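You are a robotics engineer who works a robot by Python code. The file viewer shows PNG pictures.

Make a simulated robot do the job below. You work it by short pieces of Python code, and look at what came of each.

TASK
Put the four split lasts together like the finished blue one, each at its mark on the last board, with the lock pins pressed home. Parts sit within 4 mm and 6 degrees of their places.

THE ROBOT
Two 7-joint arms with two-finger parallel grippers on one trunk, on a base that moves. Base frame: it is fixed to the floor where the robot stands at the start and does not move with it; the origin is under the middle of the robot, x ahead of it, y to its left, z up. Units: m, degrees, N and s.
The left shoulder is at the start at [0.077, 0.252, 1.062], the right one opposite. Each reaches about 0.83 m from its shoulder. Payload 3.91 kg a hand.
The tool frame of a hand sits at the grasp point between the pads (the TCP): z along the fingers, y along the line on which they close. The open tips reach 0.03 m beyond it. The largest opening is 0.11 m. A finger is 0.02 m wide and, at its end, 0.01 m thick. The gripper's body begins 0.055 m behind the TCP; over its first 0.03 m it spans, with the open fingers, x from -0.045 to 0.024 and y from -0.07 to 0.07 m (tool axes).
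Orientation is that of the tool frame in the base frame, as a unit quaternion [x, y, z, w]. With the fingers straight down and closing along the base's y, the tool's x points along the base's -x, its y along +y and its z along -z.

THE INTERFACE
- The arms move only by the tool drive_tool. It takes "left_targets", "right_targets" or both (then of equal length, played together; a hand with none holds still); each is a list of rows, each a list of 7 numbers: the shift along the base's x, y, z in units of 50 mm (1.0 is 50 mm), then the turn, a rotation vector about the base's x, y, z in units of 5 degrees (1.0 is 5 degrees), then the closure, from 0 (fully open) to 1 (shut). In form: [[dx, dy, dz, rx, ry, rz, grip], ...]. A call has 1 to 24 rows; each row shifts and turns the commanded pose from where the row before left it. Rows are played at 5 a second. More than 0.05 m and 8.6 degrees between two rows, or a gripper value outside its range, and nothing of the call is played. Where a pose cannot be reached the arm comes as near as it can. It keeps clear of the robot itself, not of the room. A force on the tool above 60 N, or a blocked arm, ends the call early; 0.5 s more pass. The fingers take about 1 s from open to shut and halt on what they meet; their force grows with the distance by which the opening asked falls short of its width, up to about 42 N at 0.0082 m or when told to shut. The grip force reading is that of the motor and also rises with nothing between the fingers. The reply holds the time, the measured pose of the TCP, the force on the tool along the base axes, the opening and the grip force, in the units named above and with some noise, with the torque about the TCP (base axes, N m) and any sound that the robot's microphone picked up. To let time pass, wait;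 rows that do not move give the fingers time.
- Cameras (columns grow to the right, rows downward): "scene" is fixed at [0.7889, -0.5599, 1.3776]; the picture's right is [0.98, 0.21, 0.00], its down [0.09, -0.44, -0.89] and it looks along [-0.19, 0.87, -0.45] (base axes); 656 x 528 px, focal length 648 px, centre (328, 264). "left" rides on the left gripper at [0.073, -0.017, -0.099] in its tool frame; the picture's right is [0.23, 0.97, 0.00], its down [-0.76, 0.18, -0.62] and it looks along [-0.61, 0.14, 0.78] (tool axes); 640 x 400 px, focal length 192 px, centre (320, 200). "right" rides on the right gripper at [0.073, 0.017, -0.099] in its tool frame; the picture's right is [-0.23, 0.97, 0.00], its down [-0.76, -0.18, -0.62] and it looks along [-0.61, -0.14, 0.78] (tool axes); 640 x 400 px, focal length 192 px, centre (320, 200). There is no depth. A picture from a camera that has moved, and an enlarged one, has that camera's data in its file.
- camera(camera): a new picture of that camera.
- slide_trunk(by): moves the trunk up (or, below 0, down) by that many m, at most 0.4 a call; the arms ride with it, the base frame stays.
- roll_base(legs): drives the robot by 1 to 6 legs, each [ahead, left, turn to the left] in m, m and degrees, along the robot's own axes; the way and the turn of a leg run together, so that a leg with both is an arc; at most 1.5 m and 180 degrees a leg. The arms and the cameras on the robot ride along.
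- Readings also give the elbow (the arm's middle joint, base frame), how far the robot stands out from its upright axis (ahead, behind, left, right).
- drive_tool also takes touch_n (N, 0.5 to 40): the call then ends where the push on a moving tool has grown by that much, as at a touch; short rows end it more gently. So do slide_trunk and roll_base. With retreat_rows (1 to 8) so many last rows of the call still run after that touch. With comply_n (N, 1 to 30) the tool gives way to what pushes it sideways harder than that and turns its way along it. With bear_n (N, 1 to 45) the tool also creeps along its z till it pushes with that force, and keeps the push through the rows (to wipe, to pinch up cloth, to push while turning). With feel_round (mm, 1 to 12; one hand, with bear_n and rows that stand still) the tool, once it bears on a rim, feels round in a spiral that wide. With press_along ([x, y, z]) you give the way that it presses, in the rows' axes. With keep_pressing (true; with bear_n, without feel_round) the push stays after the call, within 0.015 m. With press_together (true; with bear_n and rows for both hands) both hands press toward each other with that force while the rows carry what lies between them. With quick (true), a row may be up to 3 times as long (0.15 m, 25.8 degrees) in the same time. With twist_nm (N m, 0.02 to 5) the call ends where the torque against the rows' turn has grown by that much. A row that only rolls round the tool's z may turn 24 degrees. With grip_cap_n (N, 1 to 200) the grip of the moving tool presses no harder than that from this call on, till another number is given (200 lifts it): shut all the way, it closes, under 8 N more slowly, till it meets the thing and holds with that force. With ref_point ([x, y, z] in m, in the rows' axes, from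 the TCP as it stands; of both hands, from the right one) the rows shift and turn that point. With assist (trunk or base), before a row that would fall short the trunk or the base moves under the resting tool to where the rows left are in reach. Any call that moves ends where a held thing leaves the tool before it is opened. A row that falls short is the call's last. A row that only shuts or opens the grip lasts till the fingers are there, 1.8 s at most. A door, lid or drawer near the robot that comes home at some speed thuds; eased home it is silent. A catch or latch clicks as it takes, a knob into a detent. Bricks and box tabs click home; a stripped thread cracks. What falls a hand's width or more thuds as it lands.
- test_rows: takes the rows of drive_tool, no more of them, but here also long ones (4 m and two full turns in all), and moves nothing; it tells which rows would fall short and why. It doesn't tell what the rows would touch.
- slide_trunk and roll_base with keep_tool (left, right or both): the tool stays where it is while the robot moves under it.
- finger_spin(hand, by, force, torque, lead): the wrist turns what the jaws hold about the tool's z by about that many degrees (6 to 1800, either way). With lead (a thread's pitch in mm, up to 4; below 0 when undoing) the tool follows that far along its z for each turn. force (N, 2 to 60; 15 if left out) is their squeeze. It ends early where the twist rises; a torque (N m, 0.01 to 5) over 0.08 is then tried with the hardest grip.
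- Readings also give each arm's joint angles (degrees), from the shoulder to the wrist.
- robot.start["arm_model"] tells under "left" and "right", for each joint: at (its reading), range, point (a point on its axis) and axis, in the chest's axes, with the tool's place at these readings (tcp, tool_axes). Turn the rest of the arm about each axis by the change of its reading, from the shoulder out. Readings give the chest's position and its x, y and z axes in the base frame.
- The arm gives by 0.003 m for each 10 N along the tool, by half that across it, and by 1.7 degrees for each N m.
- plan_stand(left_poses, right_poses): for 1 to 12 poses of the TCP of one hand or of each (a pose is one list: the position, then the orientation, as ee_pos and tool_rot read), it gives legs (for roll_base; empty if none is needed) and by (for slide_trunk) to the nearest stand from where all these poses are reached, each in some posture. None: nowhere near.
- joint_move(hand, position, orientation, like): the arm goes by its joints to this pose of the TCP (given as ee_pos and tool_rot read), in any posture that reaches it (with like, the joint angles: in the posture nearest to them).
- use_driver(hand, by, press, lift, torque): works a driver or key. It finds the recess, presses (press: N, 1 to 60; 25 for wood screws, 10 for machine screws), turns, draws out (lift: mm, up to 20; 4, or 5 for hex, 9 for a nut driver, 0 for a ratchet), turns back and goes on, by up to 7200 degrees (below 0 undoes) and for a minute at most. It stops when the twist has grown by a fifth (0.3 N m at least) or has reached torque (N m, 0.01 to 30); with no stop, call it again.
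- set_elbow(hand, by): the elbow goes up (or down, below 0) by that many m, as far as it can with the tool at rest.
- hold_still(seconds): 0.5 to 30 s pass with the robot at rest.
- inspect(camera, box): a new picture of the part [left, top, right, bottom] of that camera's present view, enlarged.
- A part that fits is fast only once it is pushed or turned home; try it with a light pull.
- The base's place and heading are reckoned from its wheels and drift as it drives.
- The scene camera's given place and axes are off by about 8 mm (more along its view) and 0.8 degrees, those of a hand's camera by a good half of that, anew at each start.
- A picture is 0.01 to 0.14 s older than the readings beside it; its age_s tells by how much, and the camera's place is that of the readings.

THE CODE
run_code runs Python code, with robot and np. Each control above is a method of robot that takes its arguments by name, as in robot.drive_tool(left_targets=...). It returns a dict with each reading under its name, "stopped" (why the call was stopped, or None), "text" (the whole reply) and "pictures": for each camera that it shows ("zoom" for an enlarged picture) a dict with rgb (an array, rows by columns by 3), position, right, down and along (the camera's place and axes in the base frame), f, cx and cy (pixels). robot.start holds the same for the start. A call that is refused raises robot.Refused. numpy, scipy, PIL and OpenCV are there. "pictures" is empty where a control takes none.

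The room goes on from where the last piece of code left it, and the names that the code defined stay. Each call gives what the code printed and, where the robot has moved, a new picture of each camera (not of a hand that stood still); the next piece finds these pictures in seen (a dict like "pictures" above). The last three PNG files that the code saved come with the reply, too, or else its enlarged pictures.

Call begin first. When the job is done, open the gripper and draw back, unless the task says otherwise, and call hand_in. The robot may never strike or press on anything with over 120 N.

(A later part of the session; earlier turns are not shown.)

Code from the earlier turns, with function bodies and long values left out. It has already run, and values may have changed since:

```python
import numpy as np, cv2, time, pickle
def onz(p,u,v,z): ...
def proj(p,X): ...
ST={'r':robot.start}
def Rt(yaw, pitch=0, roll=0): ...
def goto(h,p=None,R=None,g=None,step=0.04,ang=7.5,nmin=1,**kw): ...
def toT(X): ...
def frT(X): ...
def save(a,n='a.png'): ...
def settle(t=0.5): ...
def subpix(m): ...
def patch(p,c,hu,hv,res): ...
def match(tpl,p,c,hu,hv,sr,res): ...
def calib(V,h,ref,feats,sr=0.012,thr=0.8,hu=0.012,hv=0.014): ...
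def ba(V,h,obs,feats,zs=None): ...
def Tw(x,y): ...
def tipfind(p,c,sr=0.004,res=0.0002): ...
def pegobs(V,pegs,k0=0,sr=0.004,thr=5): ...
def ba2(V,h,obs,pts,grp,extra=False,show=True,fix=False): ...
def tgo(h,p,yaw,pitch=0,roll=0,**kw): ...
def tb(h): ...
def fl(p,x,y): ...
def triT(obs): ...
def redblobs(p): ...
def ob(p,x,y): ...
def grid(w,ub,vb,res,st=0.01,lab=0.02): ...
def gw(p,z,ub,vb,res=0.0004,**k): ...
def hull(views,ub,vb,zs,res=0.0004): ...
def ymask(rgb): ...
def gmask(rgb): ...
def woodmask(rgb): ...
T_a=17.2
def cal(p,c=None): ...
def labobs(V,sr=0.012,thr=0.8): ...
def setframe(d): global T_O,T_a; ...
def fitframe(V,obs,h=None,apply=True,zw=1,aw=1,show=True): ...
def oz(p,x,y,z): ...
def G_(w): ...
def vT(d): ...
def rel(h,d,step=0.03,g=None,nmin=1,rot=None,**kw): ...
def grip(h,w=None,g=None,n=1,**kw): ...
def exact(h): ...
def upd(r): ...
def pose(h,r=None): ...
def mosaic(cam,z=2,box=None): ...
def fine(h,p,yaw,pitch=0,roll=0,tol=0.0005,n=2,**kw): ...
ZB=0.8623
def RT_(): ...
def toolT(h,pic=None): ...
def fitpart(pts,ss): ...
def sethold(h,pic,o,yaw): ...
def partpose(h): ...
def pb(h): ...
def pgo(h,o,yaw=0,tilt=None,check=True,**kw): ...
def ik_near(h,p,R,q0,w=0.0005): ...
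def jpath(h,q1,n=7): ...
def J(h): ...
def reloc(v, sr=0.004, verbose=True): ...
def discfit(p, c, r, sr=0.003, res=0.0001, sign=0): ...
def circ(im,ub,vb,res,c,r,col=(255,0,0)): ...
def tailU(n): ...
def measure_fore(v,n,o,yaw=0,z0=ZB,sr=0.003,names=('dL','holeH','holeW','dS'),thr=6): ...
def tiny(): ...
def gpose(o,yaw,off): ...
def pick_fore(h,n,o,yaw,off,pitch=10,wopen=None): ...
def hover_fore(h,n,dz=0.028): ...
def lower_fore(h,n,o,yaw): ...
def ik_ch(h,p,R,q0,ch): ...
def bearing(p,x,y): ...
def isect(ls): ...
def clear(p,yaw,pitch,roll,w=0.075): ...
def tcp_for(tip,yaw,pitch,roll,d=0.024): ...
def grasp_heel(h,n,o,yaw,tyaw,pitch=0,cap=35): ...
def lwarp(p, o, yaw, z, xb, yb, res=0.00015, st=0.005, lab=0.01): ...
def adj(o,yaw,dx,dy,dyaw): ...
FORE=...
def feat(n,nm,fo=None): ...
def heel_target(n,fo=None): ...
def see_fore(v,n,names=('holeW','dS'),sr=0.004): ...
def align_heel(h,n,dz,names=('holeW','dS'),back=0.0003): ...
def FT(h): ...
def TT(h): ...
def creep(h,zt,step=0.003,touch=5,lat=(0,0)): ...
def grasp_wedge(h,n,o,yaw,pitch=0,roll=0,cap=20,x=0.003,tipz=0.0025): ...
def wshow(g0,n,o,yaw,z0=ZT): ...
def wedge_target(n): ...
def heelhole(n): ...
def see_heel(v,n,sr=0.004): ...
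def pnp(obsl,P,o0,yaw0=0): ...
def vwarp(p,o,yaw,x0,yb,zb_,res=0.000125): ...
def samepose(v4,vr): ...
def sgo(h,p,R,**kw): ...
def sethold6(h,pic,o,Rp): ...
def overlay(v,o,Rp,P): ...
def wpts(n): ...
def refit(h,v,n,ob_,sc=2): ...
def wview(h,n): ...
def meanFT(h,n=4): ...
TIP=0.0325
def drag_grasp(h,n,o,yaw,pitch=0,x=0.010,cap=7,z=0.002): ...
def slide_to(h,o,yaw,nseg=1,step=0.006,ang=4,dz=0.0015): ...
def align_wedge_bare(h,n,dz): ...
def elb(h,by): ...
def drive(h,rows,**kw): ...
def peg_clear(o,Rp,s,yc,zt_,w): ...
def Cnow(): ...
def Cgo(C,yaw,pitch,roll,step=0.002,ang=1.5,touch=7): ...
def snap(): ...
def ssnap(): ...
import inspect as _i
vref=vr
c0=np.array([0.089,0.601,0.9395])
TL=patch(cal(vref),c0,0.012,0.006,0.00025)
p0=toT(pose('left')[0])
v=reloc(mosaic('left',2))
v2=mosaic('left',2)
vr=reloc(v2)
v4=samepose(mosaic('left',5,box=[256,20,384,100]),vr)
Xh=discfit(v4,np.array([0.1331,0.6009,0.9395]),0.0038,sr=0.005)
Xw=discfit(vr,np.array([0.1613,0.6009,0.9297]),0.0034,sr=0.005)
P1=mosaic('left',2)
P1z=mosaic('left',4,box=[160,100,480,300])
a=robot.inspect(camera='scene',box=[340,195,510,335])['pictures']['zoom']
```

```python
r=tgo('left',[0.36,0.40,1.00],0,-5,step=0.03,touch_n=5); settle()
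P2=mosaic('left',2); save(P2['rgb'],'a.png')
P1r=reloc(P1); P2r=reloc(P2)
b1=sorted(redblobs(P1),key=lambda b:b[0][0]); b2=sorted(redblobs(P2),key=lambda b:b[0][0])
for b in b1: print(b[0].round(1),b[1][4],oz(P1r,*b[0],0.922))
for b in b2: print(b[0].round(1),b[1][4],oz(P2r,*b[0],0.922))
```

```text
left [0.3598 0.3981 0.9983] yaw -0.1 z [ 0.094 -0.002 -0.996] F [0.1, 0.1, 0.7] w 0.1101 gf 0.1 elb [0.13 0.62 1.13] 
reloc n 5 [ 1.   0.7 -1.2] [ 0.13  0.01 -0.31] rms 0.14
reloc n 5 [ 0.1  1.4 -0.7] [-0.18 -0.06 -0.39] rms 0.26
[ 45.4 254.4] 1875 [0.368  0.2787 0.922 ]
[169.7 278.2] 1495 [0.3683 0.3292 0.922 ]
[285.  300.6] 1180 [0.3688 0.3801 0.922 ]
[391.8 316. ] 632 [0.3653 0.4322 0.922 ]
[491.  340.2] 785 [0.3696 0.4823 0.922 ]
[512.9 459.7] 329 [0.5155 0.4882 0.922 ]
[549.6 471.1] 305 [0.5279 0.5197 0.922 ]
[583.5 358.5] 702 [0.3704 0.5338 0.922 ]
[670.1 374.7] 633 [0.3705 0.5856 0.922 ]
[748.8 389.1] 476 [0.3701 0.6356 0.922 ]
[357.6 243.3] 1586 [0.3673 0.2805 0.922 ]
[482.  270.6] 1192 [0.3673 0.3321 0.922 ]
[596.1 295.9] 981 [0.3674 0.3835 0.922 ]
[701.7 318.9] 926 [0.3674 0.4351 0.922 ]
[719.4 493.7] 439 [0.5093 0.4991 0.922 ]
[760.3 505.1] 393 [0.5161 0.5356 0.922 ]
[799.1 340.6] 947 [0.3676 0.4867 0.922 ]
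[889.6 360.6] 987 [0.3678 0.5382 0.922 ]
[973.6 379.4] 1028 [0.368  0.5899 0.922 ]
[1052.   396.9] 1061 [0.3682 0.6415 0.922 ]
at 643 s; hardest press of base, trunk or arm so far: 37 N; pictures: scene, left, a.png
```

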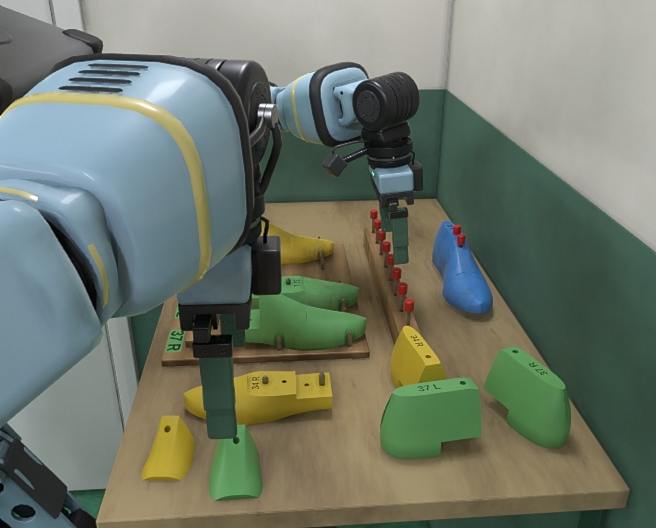

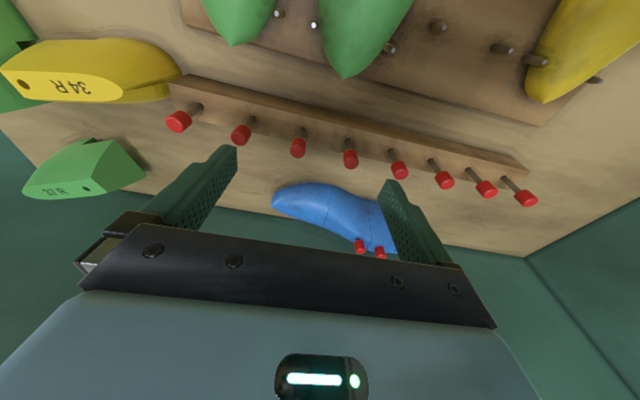

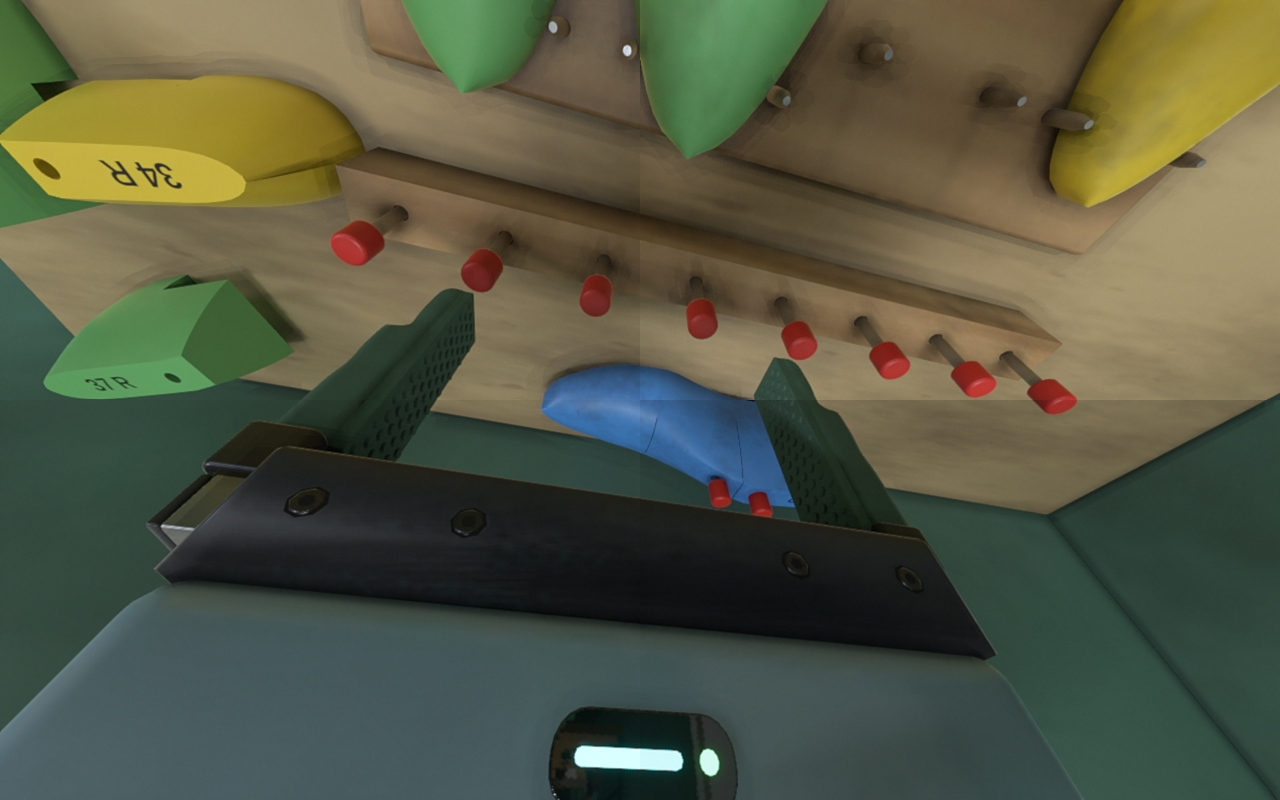

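```python
h1=[b[0] for b in b1 if oz(P1r,*b[0],0.922)[0]<0.4]; h2=[b[0] for b in b2 if oz(P2r,*b[0],0.922)[0]<0.4]
PH=[]
for a,b in zip(h1,h2):
    X,e=triT([ob(P1r,*a),ob(P2r,*b)]); print(X,e); PH.append(X)
PH=np.array(PH)
P1zr=samepose(P1z,P1r)
# rack holes
for a,b in [((377,192),(783,302)),((545,227),(861,321)),((701,260),(936,339)),((849,291),(1007,356))]:
    print(triT([ob(P1zr,*a),ob(P2r,*b)]))
save(vwarp(P1zr,np.array([0.364,0.555,0.85]),0,0,[-0.045,0.045],[0.02,0.095],0.000125),'a.png')
```

```text
[0.3663 0.2815 0.9236] [0.1 0.1]
[0.3656 0.3329 0.9247] [0.2 0.2]
[0.3654 0.3835 0.9253] [0.2 0.2]
[0.3647 0.4337 0.9242] [1.4 1.4]
[0.365  0.4839 0.9263] [0.2 0.2]
[0.3651 0.5339 0.9267] [0. 0.]
[0.3653 0.5841 0.9265] [0. 0.]
[0.3647 0.6325 0.9273] [0.4 0.4]
(array([0.3641, 0.4843, 0.8904]), array([0.3, 0.3]))
(array([0.3655, 0.5343, 0.8889]), array([0.1, 0.1]))
(array([0.3657, 0.5843, 0.8892]), array([0.2, 0.2]))
(array([0.3659, 0.6348, 0.8893]), array([0.2, 0.2]))
at 643 s; hardest press of base, trunk or arm so far: 37 N; pictures: a.png
```

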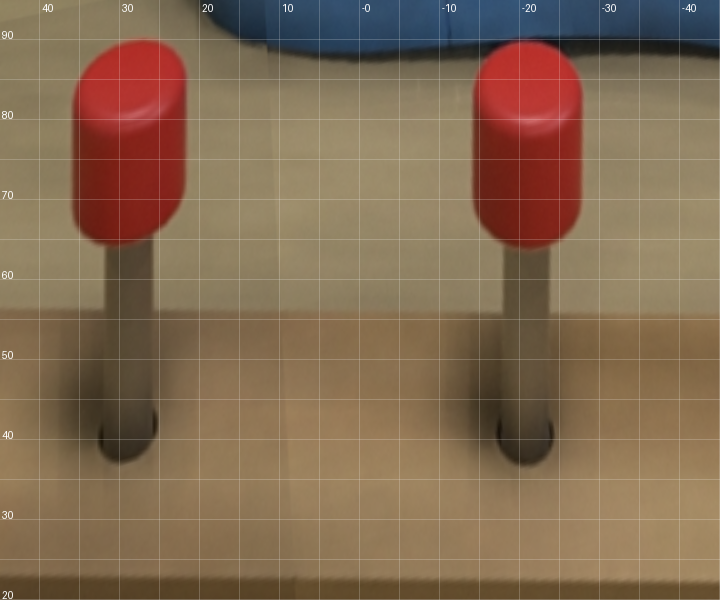

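```python
PINS=[np.array([0.3652,0.2838+0.05*k,0.9265]) for k in range(8)]
def headfit(v,c):
    q=proj(cal(v),frT(c))[0]; bl=redblobs(v); b=min(bl,key=lambda b:np.linalg.norm(b[0]-q)); return oz(v,*b[0],c[2]),b
def pin_hover(h,k,yaw=0):
    c=PINS[k]
    grip(h,0.036,n=1)
    r=tgo(h,[c[0],c[1],0.990],yaw,0,step=0.04)
    if r is None or r['stopped']: return None
    fine(h,[c[0],c[1],0.975],yaw,0,step=0.01); settle()
    v=mosaic(h,2); X,b=headfit(v,c); print('head',X,((X-c)*1000).round(1),b[1]); return X,v
X,v=pin_hover('left',7); save(v['rgb'],'a.png')
```

```text
left [0.365  0.6349 0.9916] yaw -0.0 z [ 0.005  0.    -1.   ] F [0.7, 0.1, 0.1] w 0.038 gf 0.0 elb [0.06 0.7  1.15] 
left [0.3652 0.635  0.9745] yaw 0.3 z [-0.    -0.005 -1.   ] F [0.4, -0.7, 0.2] w 0.0357 gf 0.1 elb [0.07 0.69 1.14] 
head [0.3635 0.6332 0.9265] [-1.7 -0.6  0. ] [ 610  308   32   42 1048]
at 652 s; hardest press of base, trunk or arm so far: 37 N; pictures: scene, left, a.png
```

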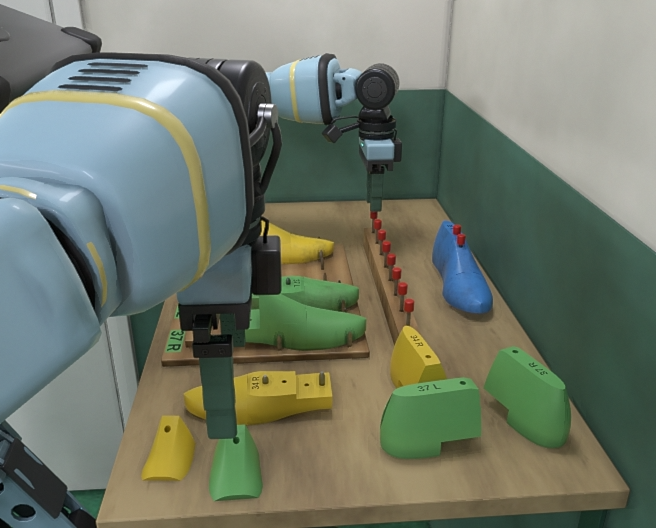

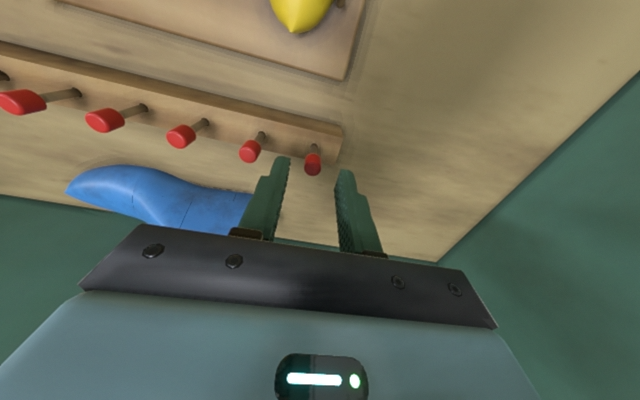

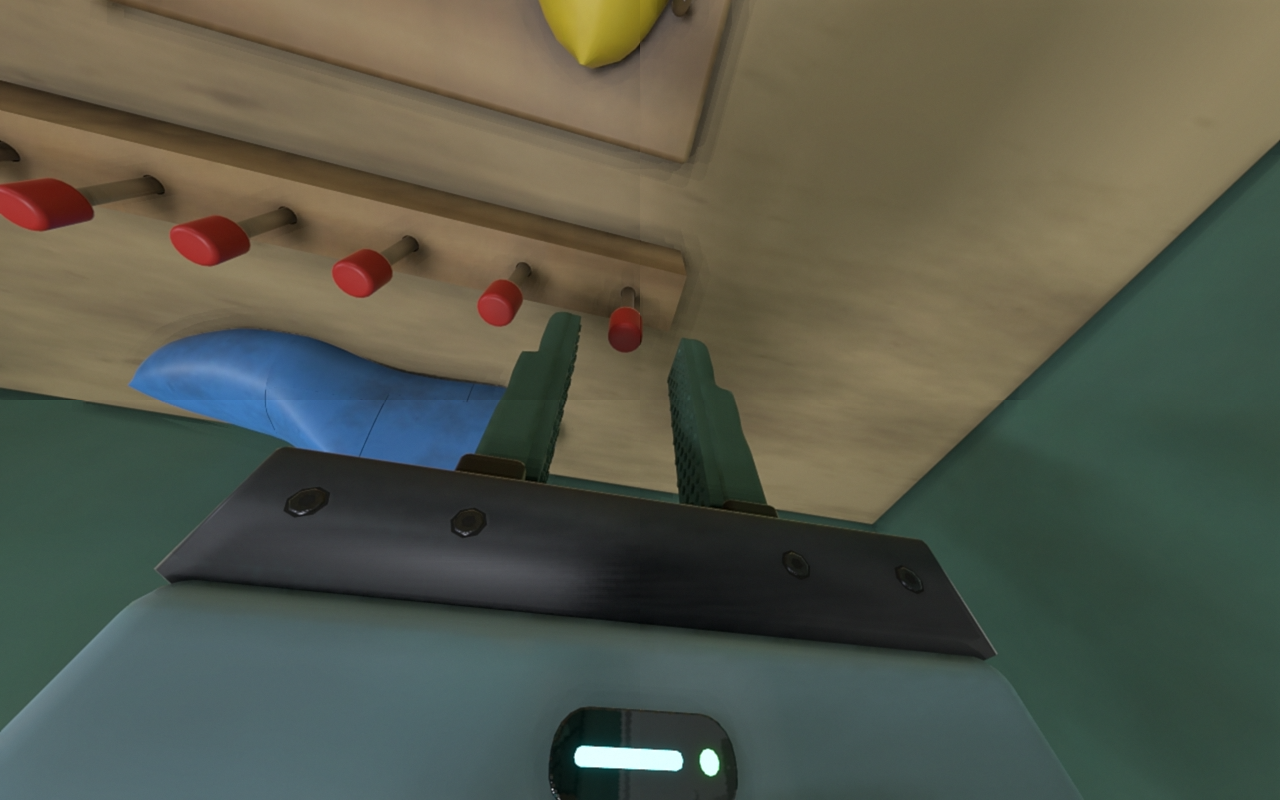

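```python
def pin_take(h,X,yaw=0,z=0.948):
    r=goto(h,frT([X[0],X[1],z]),Rt(T_a+yaw),step=0.005,touch_n=3)
    if r['stopped']: return False
    fine(h,[X[0],X[1],z],yaw,0,n=1,tol=0.0007,step=0.002)
    grip(h,0.020); grip(h,g=1.0,grip_cap_n=20); grip(h,g=1.0,n=3); tb(h)
    ST['pz']=toT(pose(h)[0])[2]
    r=rel(h,[0,0,0.048],step=0.005,touch_n=6); tb(h)
    return not r['stopped']
ok=pin_take('left',X)
rel('left',[0,0,0.04],step=0.02); settle()
g=mosaic('left',5,box=[256,90,384,170]); save(g['rgb'],'a.png')
sc=robot.inspect(camera='scene',box=[325,145,435,235])['pictures']['zoom']; save(sc['rgb'],'b.png'); tb('left')
```

```text
left [0.3635 0.6331 0.9472] yaw -0.1 z [ 0.     0.001 -1.   ] F [0.0, 0.2, -0.8] w 0.0357 gf 0.1 elb [0.06 0.7  1.13] 
left [0.3636 0.6329 0.9473] yaw -0.2 z [-0.     0.004 -1.   ] F [-0.3, 0.4, 0.0] w 0.0128 gf 19.8 elb [0.06 0.7  1.13] 
left [0.3629 0.6326 0.9963] yaw -0.2 z [ 0.     0.005 -1.   ] F [0.8, 0.9, -0.1] w 0.0128 gf 19.9 elb [0.06 0.7  1.15] 
left [0.3634 0.6348 1.0355] yaw -0.2 z [ 0.     0.006 -1.   ] F [0.5, -0.5, -0.3] w 0.0128 gf 19.9 elb [0.07 0.69 1.16]
at 661 s; hardest press of base, trunk or arm so far: 37 N; pictures: scene, left, a.png, b.png
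```

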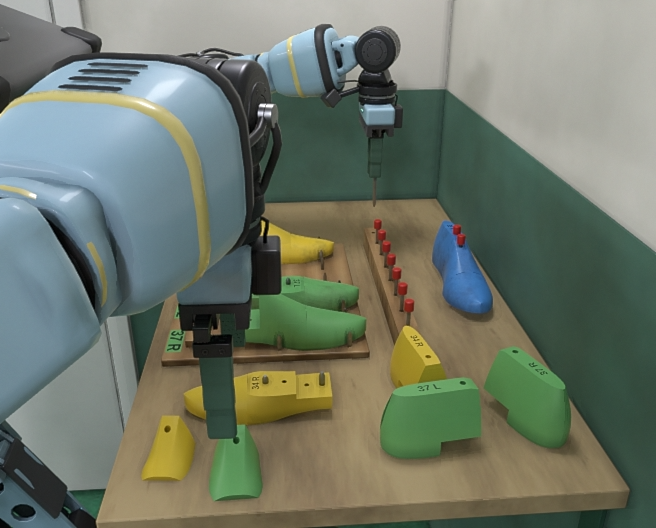

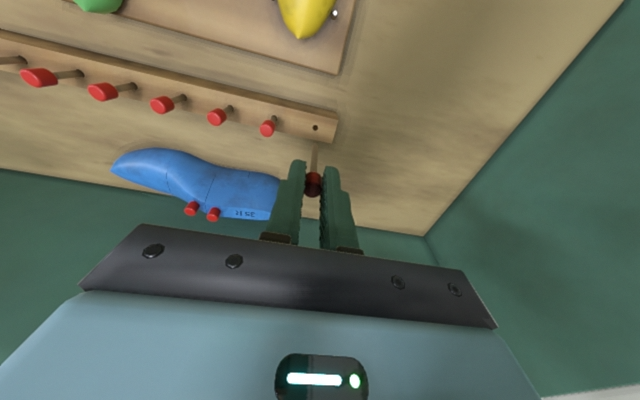

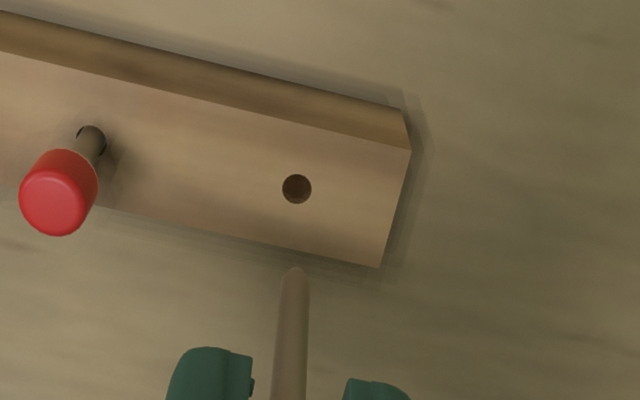

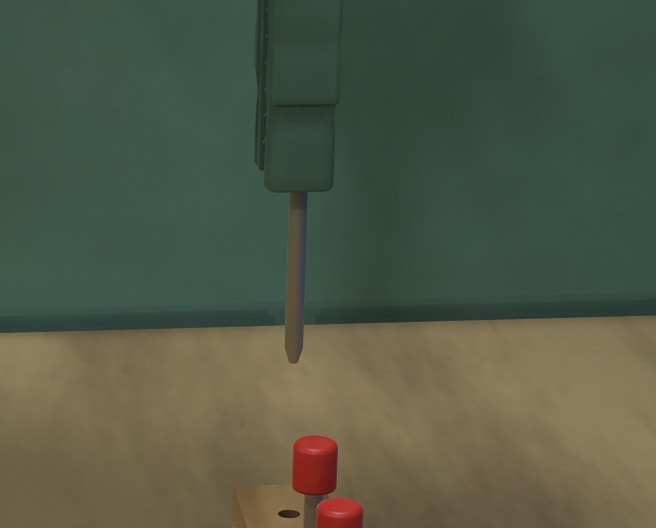

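```python
def onV(p,x,y,V_):
    a=toT(onz(p,x,y,0.8)); c=toT(p['position']); t=(V_-c[1])/(a[1]-c[1]); return c+t*(a-c)
pT,RT1=toolT('left')
fb=onV(sc,299,191,pT[1]-0.0164); tp=onV(sc,293,362,pT[1]); tp0=onV(sc,298.5,200,pT[1]); rk=onV(sc,289,514,0.634)
print(pT,fb,tp,tp0,rk, 'tip below fingertip',fb[2]-tp[2],'lean',np.degrees(np.arctan2(tp[0]-tp0[0],tp0[2]-tp[2])))
def toolpt(v,x,y,d):
    # point of the pixel's ray that lies d along the tool's z
    p,R=toolT(v['cam'],v); c=toT(cal(v)['position']); a=oz(v,x,y,0.8); cl=R.inv().apply(c-p); al=R.inv().apply(a-p); t=(d-cl[2])/(al[2]-cl[2]); return cl+t*(al-cl)
for d in (0.088,0.090,0.092,0.094): print(d,toolpt(g,296,274,d)*1000)
print(oz(g,297,189,0.889))
```

```text
[0.3634 0.6348 1.0355] [0.3689 0.6184 0.9938] [0.3713 0.6348 0.9305] [0.3713 0.6348 0.9851] [0.3716 0.634  0.8775] tip below fingertip 0.06327935647399785 lean 0.01471303736064758
0.088 [ 1.7211 -0.2551 88.    ]
0.09 [ 0.8964 -0.1072 90.    ]
0.092 [ 0.0716  0.0408 92.    ]
0.094 [-0.7531  0.1887 94.    ]
[0.3645 0.6352 0.889 ]
at 661 s; hardest press of base, trunk or arm so far: 37 N; pictures: none, as the robot has not moved
```

```python
PT={'left':np.array([-0.0007,0.0002,0.094])}
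def tipT(h):
    p,R=toolT(h); return p+R.apply(PT[h])
def pin_align(h,c,rad,dz,n=3,yaw=0,tol=0.0006):
    for i in range(n):
        v=mosaic(h,5,box=[256,90,384,170]); X,s,rr,uv=discfit(v,c,rad,sr=0.004); t=tipT(h); e=X+[0,0,dz]-t
        print('  hole',X,round(s,1),round(rr,4),'err',(e*1000).round(1))
        if s<5: return None,v
        if np.linalg.norm(e[:2])<tol or i==n-1: break
        rel(h,e*[0.9,0.9,1],step=0.002,touch_n=3); settle()
    return X,v
def pin_over(h,c,rad,yaw=0):
    Rw=Rt(yaw); off=Rw.apply(PT[h]); p=c-off
    z0=toT(pose(h)[0])[2]; zc=max(z0,1.075)
    if z0<zc-0.002: rel(h,[0,0,zc-z0],step=0.03)
    r=tgo(h,[p[0],p[1],zc],yaw,0,step=0.04)
    if r is None or r['stopped']: return None,None
    fine(h,p+[0,0,0.020],yaw,0,step=0.01); settle()
    return pin_align(h,c,rad,0.020,yaw=yaw)
cW=np.array([0.1623,0.6009,0.9297])
X,v=pin_over('left',cW,0.0035); save(v['rgb'],'a.png')
```

```text
left [0.1612 0.6003 1.0745] yaw -0.2 z [ 0.002  0.005 -1.   ] F [0.3, 0.3, 0.0] w 0.0128 gf 20.1 elb [-0.08  0.77  1.19] 
left [0.1611 0.6005 1.0438] yaw -0.3 z [-0.002  0.004 -1.   ] F [-0.4, 0.2, -0.6] w 0.0128 gf 20.3 elb [-0.09  0.77  1.19] 
  hole [0.1616 0.5998 0.9297] 9.5 0.0031 err [-0.2 -1.4 -0. ]
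  hole [0.162  0.5996 0.9297] 9.5 0.0031 err [ 0.1 -0.3  0.5]
at 667 s; hardest press of base, trunk or arm so far: 37 N; pictures: scene, left, a.png
```

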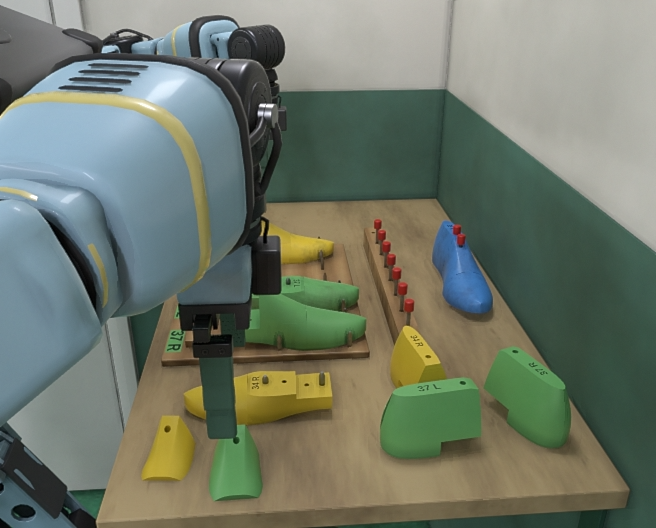

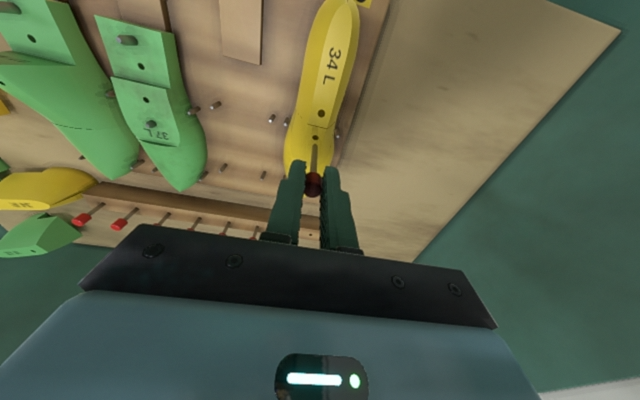

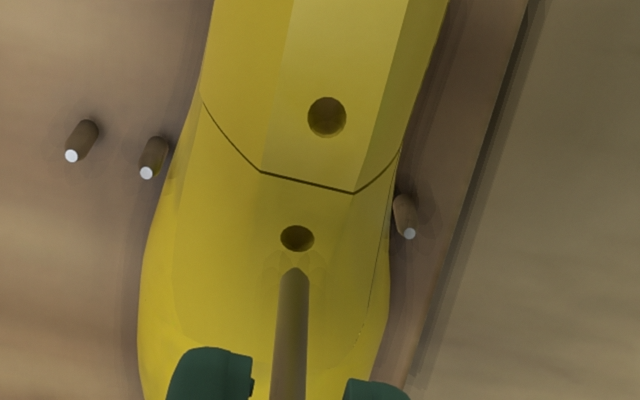

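```python
def holeblob(v,c,rad=0.0038):
    q=proj(cal(v),frT(c))[0]; R_=int(v['f']*0.008/np.linalg.norm(frT(c)-cal(v)['position']))+2
    x0,y0=max(int(q[0])-R_,0),max(int(q[1])-R_,0); w=v['rgb'][y0:int(q[1])+R_,x0:int(q[0])+R_].astype('f')
    gch=cv2.GaussianBlur(w[...,1],(0,0),0.8); bg=np.percentile(gch,65); lo=np.percentile(gch,4); m_=(gch<lo+0.55*(bg-lo)).astype('u1')
    m_=cv2.morphologyEx(m_,cv2.MORPH_OPEN,np.ones((5,5),'u1'))
    n,l,st,ce=cv2.connectedComponentsWithStats(m_)
    if n<2: return None,0
    i=1+np.argmin([np.linalg.norm(ce[j]+[x0,y0]-q)+(1e3 if st[j,4]<150 else 0) for j in range(1,n)])
    uv=ce[i]+[x0+0.5,y0+0.5]; print('   blob',uv.round(1),st[i,2:]); return oz(v,*uv,c[2]),st[i]
def pin_align(h,c,rad,dz,n=3,yaw=0,tol=0.0006):
    for i in range(n):
        v=mosaic(h,5,box=[256,90,384,170]); X,st=holeblob(v,c); t=tipT(h)
        if X is None or max(st[2:4])>55: print('no clean hole'); return None,v
        e=X+[0,0,dz]-t; print('  hole',X,'err',(e*1000).round(1))
        if np.linalg.norm(e[:2])<tol or i==n-1: break
        rel(h,e*[0.9,0.9,1],step=0.002,touch_n=3); settle()
    return X,v
def pin_feed(h,X,depth,stop=3.0):
    ims=[]
    for dz in [0.004,-0.003,-0.010]+list(np.arange(-0.018,-depth-1e-6,-0.008)):
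        t=tipT(h); e=X+[0,0,dz]-t; lat=e[:2]*0.8 if dz>0 and np.linalg.norm(e[:2])>0.0007 else np.zeros(2)
        r=rel(h,[lat[0],lat[1],e[2]],step=0.002 if abs(dz)>0.0035 else 0.001,touch_n=stop)
        print('  ',((tipT(h)-X)*1000).round(1),'F',FT(h),'T',TT(h))
        if dz>-0.011: ims.append(mosaic(h,5,box=[256,90,384,170])['rgb'][150:350,200:400])
        if r['stopped'] or FT(h)[2]>stop: save(np.hstack(ims)); return False
    save(np.hstack(ims)); return True
X,v=pin_align('left',cW,0.0035,0.020)
ok=pin_feed('left',X,0.026)
```

```text
blob [297.3 238.5] [ 33  27 690]
  hole [0.1619 0.5999 0.9297] err [0.1 0.  0.5]
   [ 0.  -0.1  5.1] F [-0.4 -0.1 -0.5] T [-0.01 -0.03 -0.01]
   [ 0.1 -0.6 -3.4] F [0.1 0.4 0. ] T [-0.   -0.01  0.01]
   [  0.1  -0.  -10.4] F [-0.4  0.1 -0.1] T [ 0.04  0.02 -0.01]
   [  0.1  -0.3 -16.8] F [ 0.2 -0.8  0.1] T [-0.02 -0.01  0.02]
STOPPED stopped in row 4 (left hand): the force on the tool changed by as much as w
   [  0.5   0.8 -22.1] F [-0.1  0.6 -1.3] T [ 0.08 -0.02 -0.02]
at 674 s; hardest press of base, trunk or arm so far: 37 N; pictures: scene, left, a.png
```

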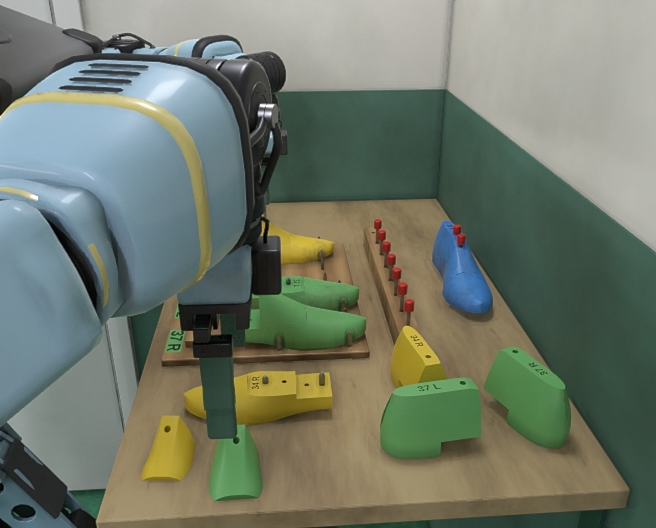

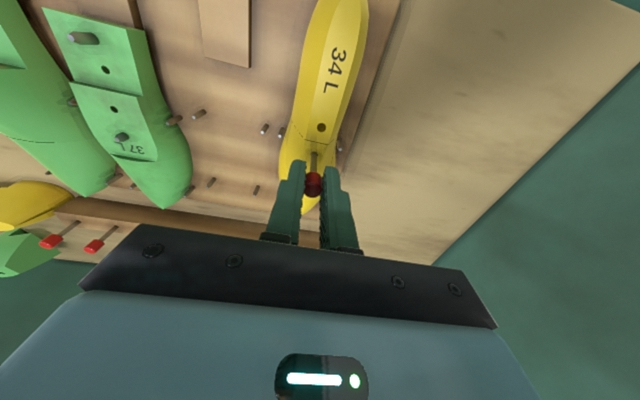

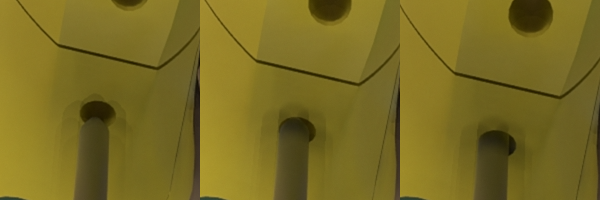

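```python
for dz in np.arange(-0.027,-0.056,-0.004):
    t=tipT('left'); e=X+[0,0,dz]-t
    r=rel('left',[0,0,e[2]],step=0.001,touch_n=5); settle()
    print('  ',((tipT('left')-X)*1000).round(1),'F',FT('left'),'T',TT('left'))
    if r['stopped'] or FT('left')[2]>4: break
save(mosaic('left',5,box=[256,120,384,200])['rgb'])
```

```text
[  0.    1.4 -26.6] F [1.1 0.3 2.5] T [0.14 0.   0.02]
   [  0.5   1.1 -28.7] F [-0.9  1.4  6.3] T [ 0.09 -0.03  0.02]
at 678 s; hardest press of base, trunk or arm so far: 37 N; pictures: scene, left, a.png
```

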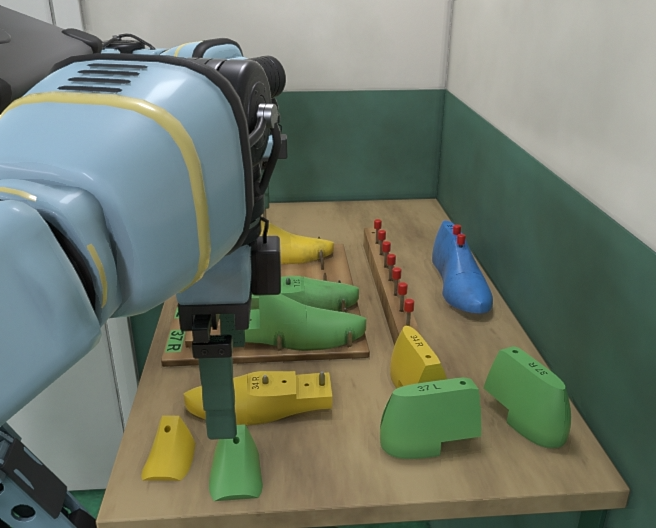

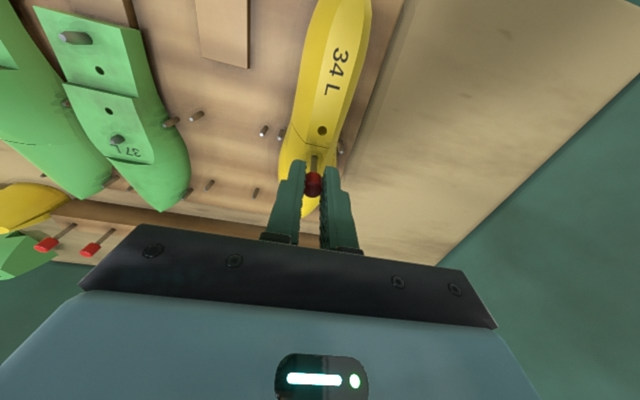

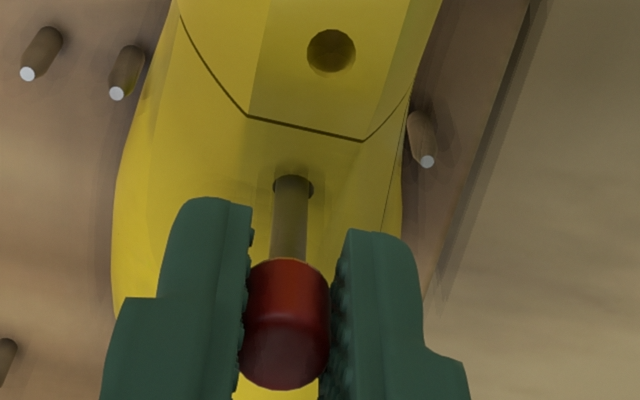

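```python
rel('left',[0,0,0.001]); 
grip('left',0.016,n=2); grip('left',0.03,n=1); settle(); print(FT('left'))
a=mosaic('left',5,box=[256,120,384,200])
r=rel('left',[0,0,0.03],step=0.01,touch_n=4); settle(); tb('left')
b=mosaic('left',5,box=[256,120,384,200])
save(np.hstack([a['rgb'],b['rgb']]))
sc=robot.inspect(camera='scene',box=[225,175,335,265])['pictures']['zoom']; save(sc['rgb'],'b.png')
```

```text
[-0.3 -0.3  0.3]
left [0.1611 0.5999 1.0233] yaw -0.3 z [-0.     0.002 -1.   ] F [1.0, 0.4, -0.6] w 0.0294 gf 0.0 elb [-0.1   0.77  1.18]
at 683 s; hardest press of base, trunk or arm so far: 37 N; pictures: scene, left, a.png, b.png
```

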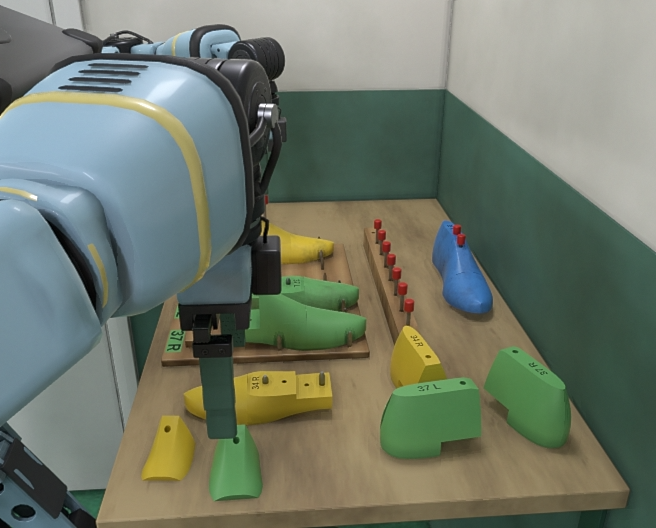

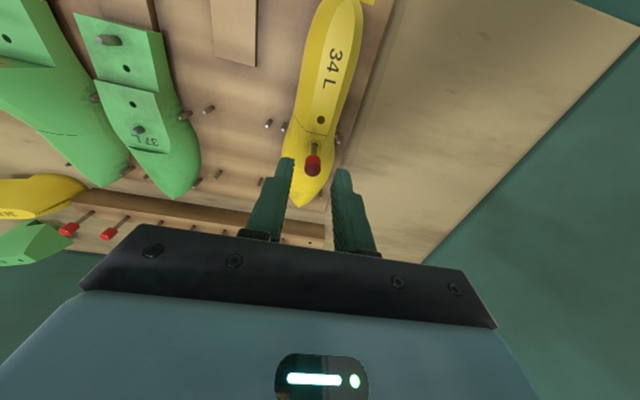

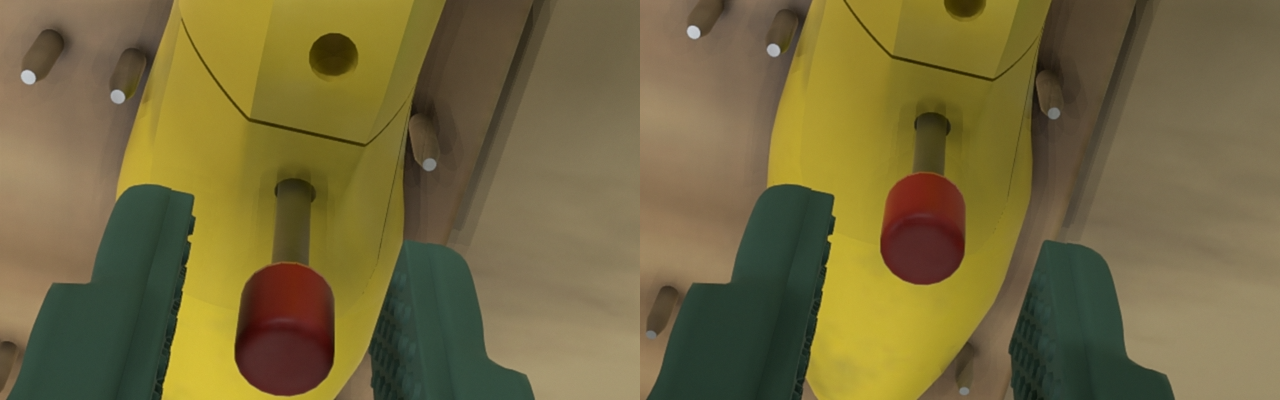

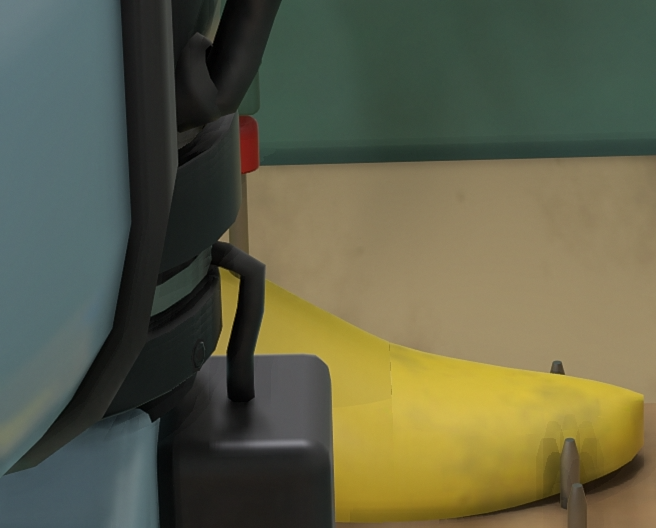

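```python
grip('left',g=1.0,n=3,grip_cap_n=20)
fine('left',[X[0],X[1]+0.0003,1.021],0,0,step=0.002,n=1)
def snd(r): return [l for l in r['text'].split('\n') if any(k in l for k in ('sound','click','thud','crack'))]
for i in range(14):
    r=rel('left',[0,0,-0.003],step=0.001,touch_n=12); s_=snd(r); settle()
    p=toT(pose('left')[0]); print('tips z %.4f'%(p[2]-TIP),((p[:2]-X[:2])*1000).round(1),'F',FT('left'),'T',TT('left'),s_)
    if FT('left')[2]>22 or np.linalg.norm(FT('left')[:2])>8: break
save(mosaic('left',5,box=[256,120,384,200])['rgb'])
sc=robot.inspect(camera='scene',box=[225,175,335,265])['pictures']['zoom']; save(sc['rgb'],'b.png')
```

```text
left [0.1617 0.5997 1.0209] yaw 0.3 z [-0.002  0.003 -1.   ] F [0.2, -0.8, 0.2] w 0.0003 gf 7.3 elb [-0.09  0.77  1.19] 
tips z 0.9856 [ 0.5 -0.6] F [ 1.3 -0.4  0.3] T [-0.02 -0.02  0.02] []
tips z 0.9821 [ 0.3 -0. ] F [-0.2 -0.5 -0.2] T [0.02 0.   0.06] []
tips z 0.9823 [0.5 0.4] F [-0.6 -0.2  4.4] T [ 0.    0.05 -0.01] []
tips z 0.9818 [ 1.3 -0.4] F [-0.2  0.5  9.8] T [0.03 0.05 0.02] []
tips z 0.9770 [ 0.1 -0.4] F [-1.6  0.1  7.1] T [0.   0.04 0.  ] []
tips z 0.9738 [ 0.8 -0.2] F [-1.1 -0.1  8.1] T [0.02 0.05 0.01] []
tips z 0.9710 [ 0.6 -0.4] F [-0.3  0.7  7.7] T [0.01 0.01 0.05] []
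tips z 0.9679 [ 0.6 -0.3] F [-0.7 -0.2  6.7] T [0.08 0.03 0.  ] []
tips z 0.9652 [0.4 0.1] F [-1.1  0.2  8.6] T [ 0.    0.04 -0.02] []
tips z 0.9626 [0.1 0.6] F [-0.4  1.1  8.1] T [0.01 0.05 0.03] []
tips z 0.9590 [1.  0.2] F [-0.8  0.6  7.1] T [ 0.03  0.04 -0.03] []
tips z 0.9557 [0.7 0.5] F [0.1 0.1 5.8] T [0.02 0.   0.01] []
tips z 0.9533 [ 0. -0.] F [-0.4  1.   8.2] T [0.02 0.03 0.01] []
  > ['heard: snap']
tips z 0.9499 [-0.6  0.7] F [-0.9  0.4  7.6] T [0.02 0.04 0.  ] []
at 706 s; hardest press of base, trunk or arm so far: 37 N; pictures: scene, left, a.png, b.png
```

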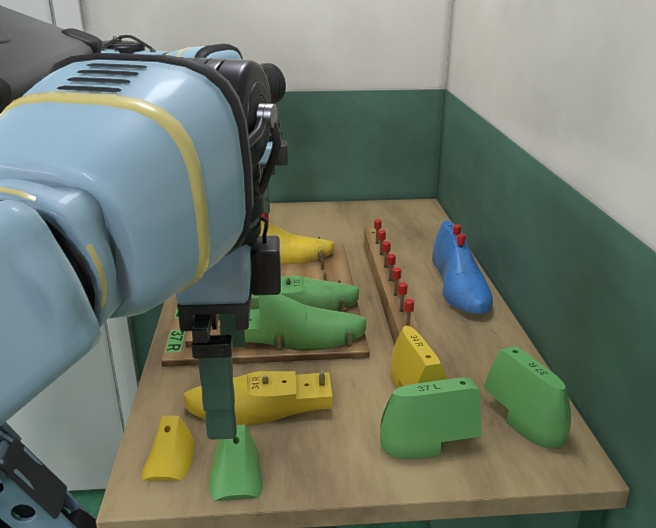

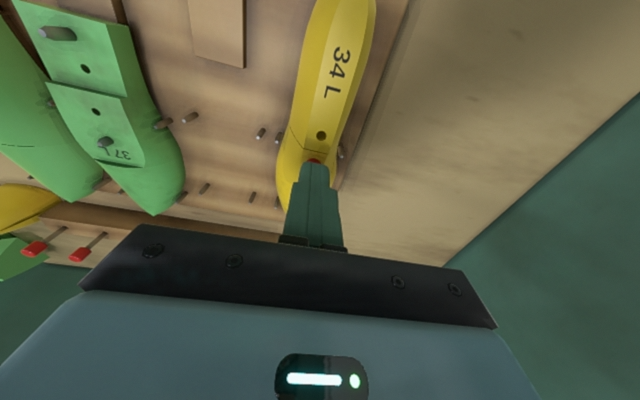

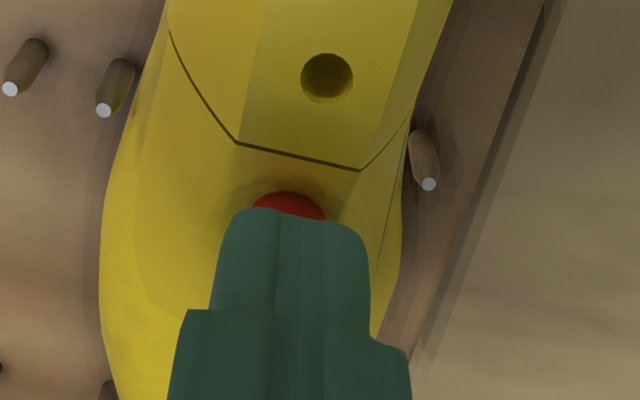

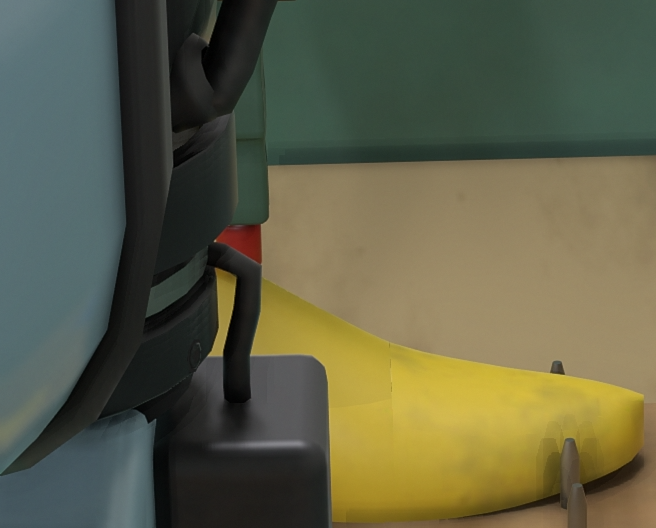

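```python
def snd(r): return [l for l in r['text'].split('\n') if 'heard' in l]
for i in range(6):
    r=rel('left',[0,0,-0.002],step=0.001,touch_n=12); s_=snd(r); settle()
    p=toT(pose('left')[0]); print('tips z %.4f'%(p[2]-TIP),((p[:2]-X[:2])*1000).round(1),'F',FT('left'),'T',TT('left'),s_)
    if FT('left')[2]>19 or np.linalg.norm(FT('left')[:2])>8: break
rel('left',[0,0,0.03],step=0.005); grip('left',0.036); settle(); tb('left')
save(mosaic('left',5,box=[256,120,384,200])['rgb'])
sc=robot.inspect(camera='scene',box=[225,175,335,265])['pictures']['zoom']; save(sc['rgb'],'b.png')
```

```text
tips z 0.9502 [0.8 1.5] F [ 0.2 -0.2 11.7] T [-0.02  0.05  0.  ] []
tips z 0.9503 [0.7 0.8] F [-0.5  0.9 15.3] T [0.03 0.06 0.01] []
tips z 0.9500 [-0.4  0.5] F [-1.7  0.4 19.8] T [0.04 0.13 0.  ] []
left [0.1619 0.6    1.0027] yaw 0.3 z [-0.    -0.006 -1.   ] F [-0.2, 0.2, 0.1] w 0.0361 gf 0.0 elb [-0.1   0.77  1.18]
at 712 s; hardest press of base, trunk or arm so far: 37 N; pictures: scene, left, a.png, b.png
```

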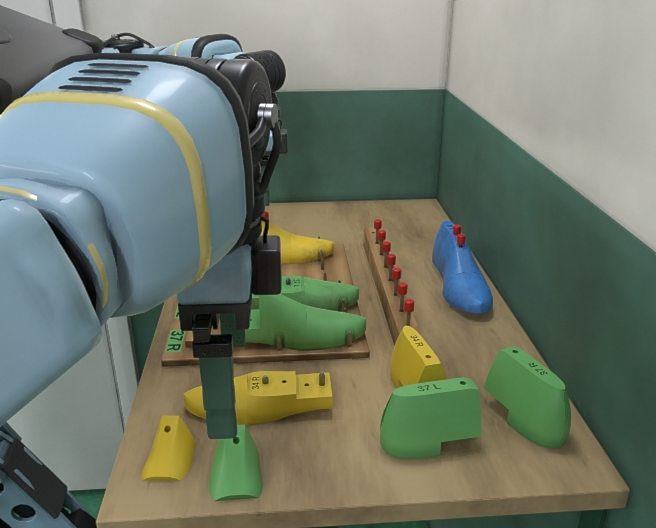

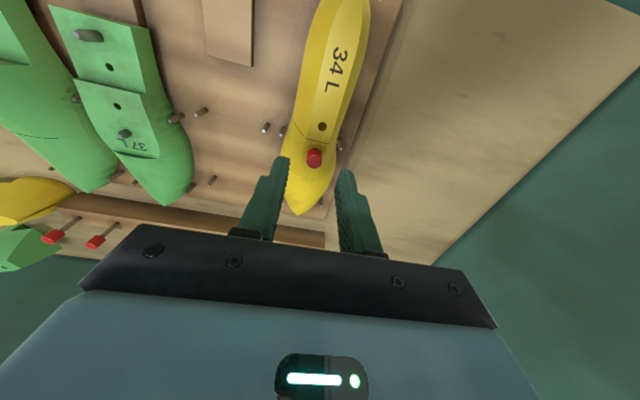

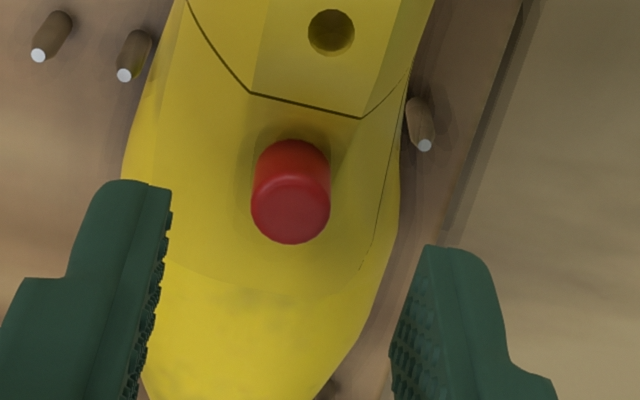

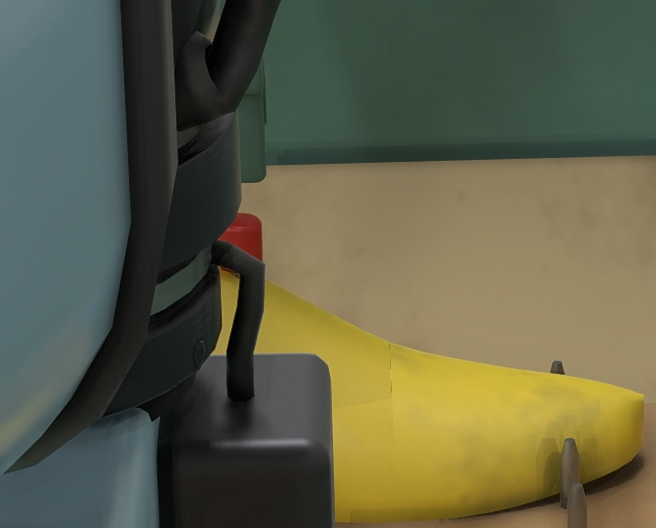

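```python
def tipfindpin(v,h,show=False):
    p,R=toolT(h,v); q=proj(cal(v),frT(p+R.apply([0,0,0.094])))[0]; q2=proj(cal(v),frT(p+R.apply([0,0,0.060])))[0]
    a=cv2.GaussianBlur(v['rgb'].astype('f'),(0,0),0.8); ch=a/a.sum(-1,keepdims=True)
    x,y=int(q[0]),int(q[1]); bg=np.median(np.r_[ch[y-5:y+30,x-32:x-24].reshape(-1,3),ch[y-5:y+30,x+24:x+32].reshape(-1,3)],0)
    fg=np.median(ch[int(q2[1])-5:int(q2[1])+5,int(q2[0])-6:int(q2[0])+6].reshape(-1,3),0)
    t=((ch-bg)@(fg-bg))/((fg-bg)@(fg-bg)); m_=(t>0.5).astype('u1'); m_[:y-22]=0; m_[int(q2[1])+5:]=0; m_[:,:x-30]=0; m_[:,x+30:]=0
    m_=cv2.morphologyEx(m_,cv2.MORPH_OPEN,np.ones((3,3),'u1'))
    n,l=cv2.connectedComponents(m_); k=l[int(q2[1]),int(q2[0])]
    if k==0: print('tip not found'); return None
    ys,xs=np.nonzero(l==k); y0=ys.min(); sel=(ys>=y0+4)&(ys<y0+16); xc=xs[sel].mean()+0.5
    pt=toolpt(v,xc,y0+6.5,0.094); print('   tip px',round(xc,1),y0,'tool',(pt*1000).round(1)); return pt
def pin_over(h,c,rad,yaw=0):
    PT[h]=np.array([0,0,0.094])
    Rw=Rt(yaw); off=Rw.apply(PT[h]); p=c-off
    z0=toT(pose(h)[0])[2]; zc=max(z0,1.085)
    if z0<zc-0.002: rel(h,[0,0,zc-z0],step=0.03)
    r=tgo(h,[p[0],p[1],zc],yaw,0,step=0.04)
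    if r is None or r['stopped']: return None,None
    fine(h,p+[0,0,0.024],yaw,0,step=0.01); settle()
    v=mosaic(h,5,box=[256,90,384,170]); pt=tipfindpin(v,h)
    if pt is None or np.linalg.norm(pt[:2])>0.003: return None,v
    PT[h]=pt
    return pin_align(h,c,rad,0.022,yaw=yaw)
rel('left',[0,0,0.02])
X,v=pin_hover('left',6)
ok=pin_take('left',X)
cH=np.array([0.1337,0.6007,0.9395])
if ok: X,v=pin_over('left',cH,0.0038); save(v['rgb'],'a.png')
```

```text
left [0.3647 0.5829 0.9897] yaw -0.3 z [-0.006  0.002 -1.   ] F [-0.2, 0.1, 0.5] w 0.0361 gf 0.0 elb [0.08 0.68 1.13] 
left [0.3658 0.5828 0.9751] yaw -0.2 z [ 0.004 -0.007 -1.   ] F [0.4, -0.9, -0.8] w 0.0361 gf 0.1 elb [0.07 0.68 1.13] 
head [0.3623 0.5837 0.9265] [-2.9 -0.1  0. ] [617 306  31  35 855]
left [0.3627 0.5834 0.9474] yaw -0.2 z [-0.004  0.003 -1.   ] F [-0.2, 0.0, 0.4] w 0.0361 gf 0.2 elb [0.07 0.68 1.12] 
left [0.3626 0.5834 0.9473] yaw -0.3 z [-0.004  0.003 -1.   ] F [0.6, 0.1, 0.9] w 0.0126 gf 17.0 elb [0.08 0.68 1.12] 
left [0.3627 0.5836 0.9961] yaw -0.2 z [-0.004  0.003 -1.   ] F [-0.8, -0.2, 0.1] w 0.0126 gf 18.0 elb [0.07 0.68 1.14] 
left [0.135  0.5998 1.0845] yaw 0.1 z [ 0.005  0.003 -1.   ] F [0.5, -0.5, -0.4] w 0.0126 gf 17.2 elb [-0.11  0.77  1.2 ] 
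left [0.1337 0.6017 1.0567] yaw 0.0 z [-0.004 -0.007 -1.   ] F [0.4, -0.4, 1.0] w 0.0126 gf 17.4 elb [-0.12  0.77  1.2 ] 
   tip px 292.4 282 tool [-4.   0.1 94. ]
at 728 s; hardest press of base, trunk or arm so far: 37 N; pictures: scene, left, a.png
```

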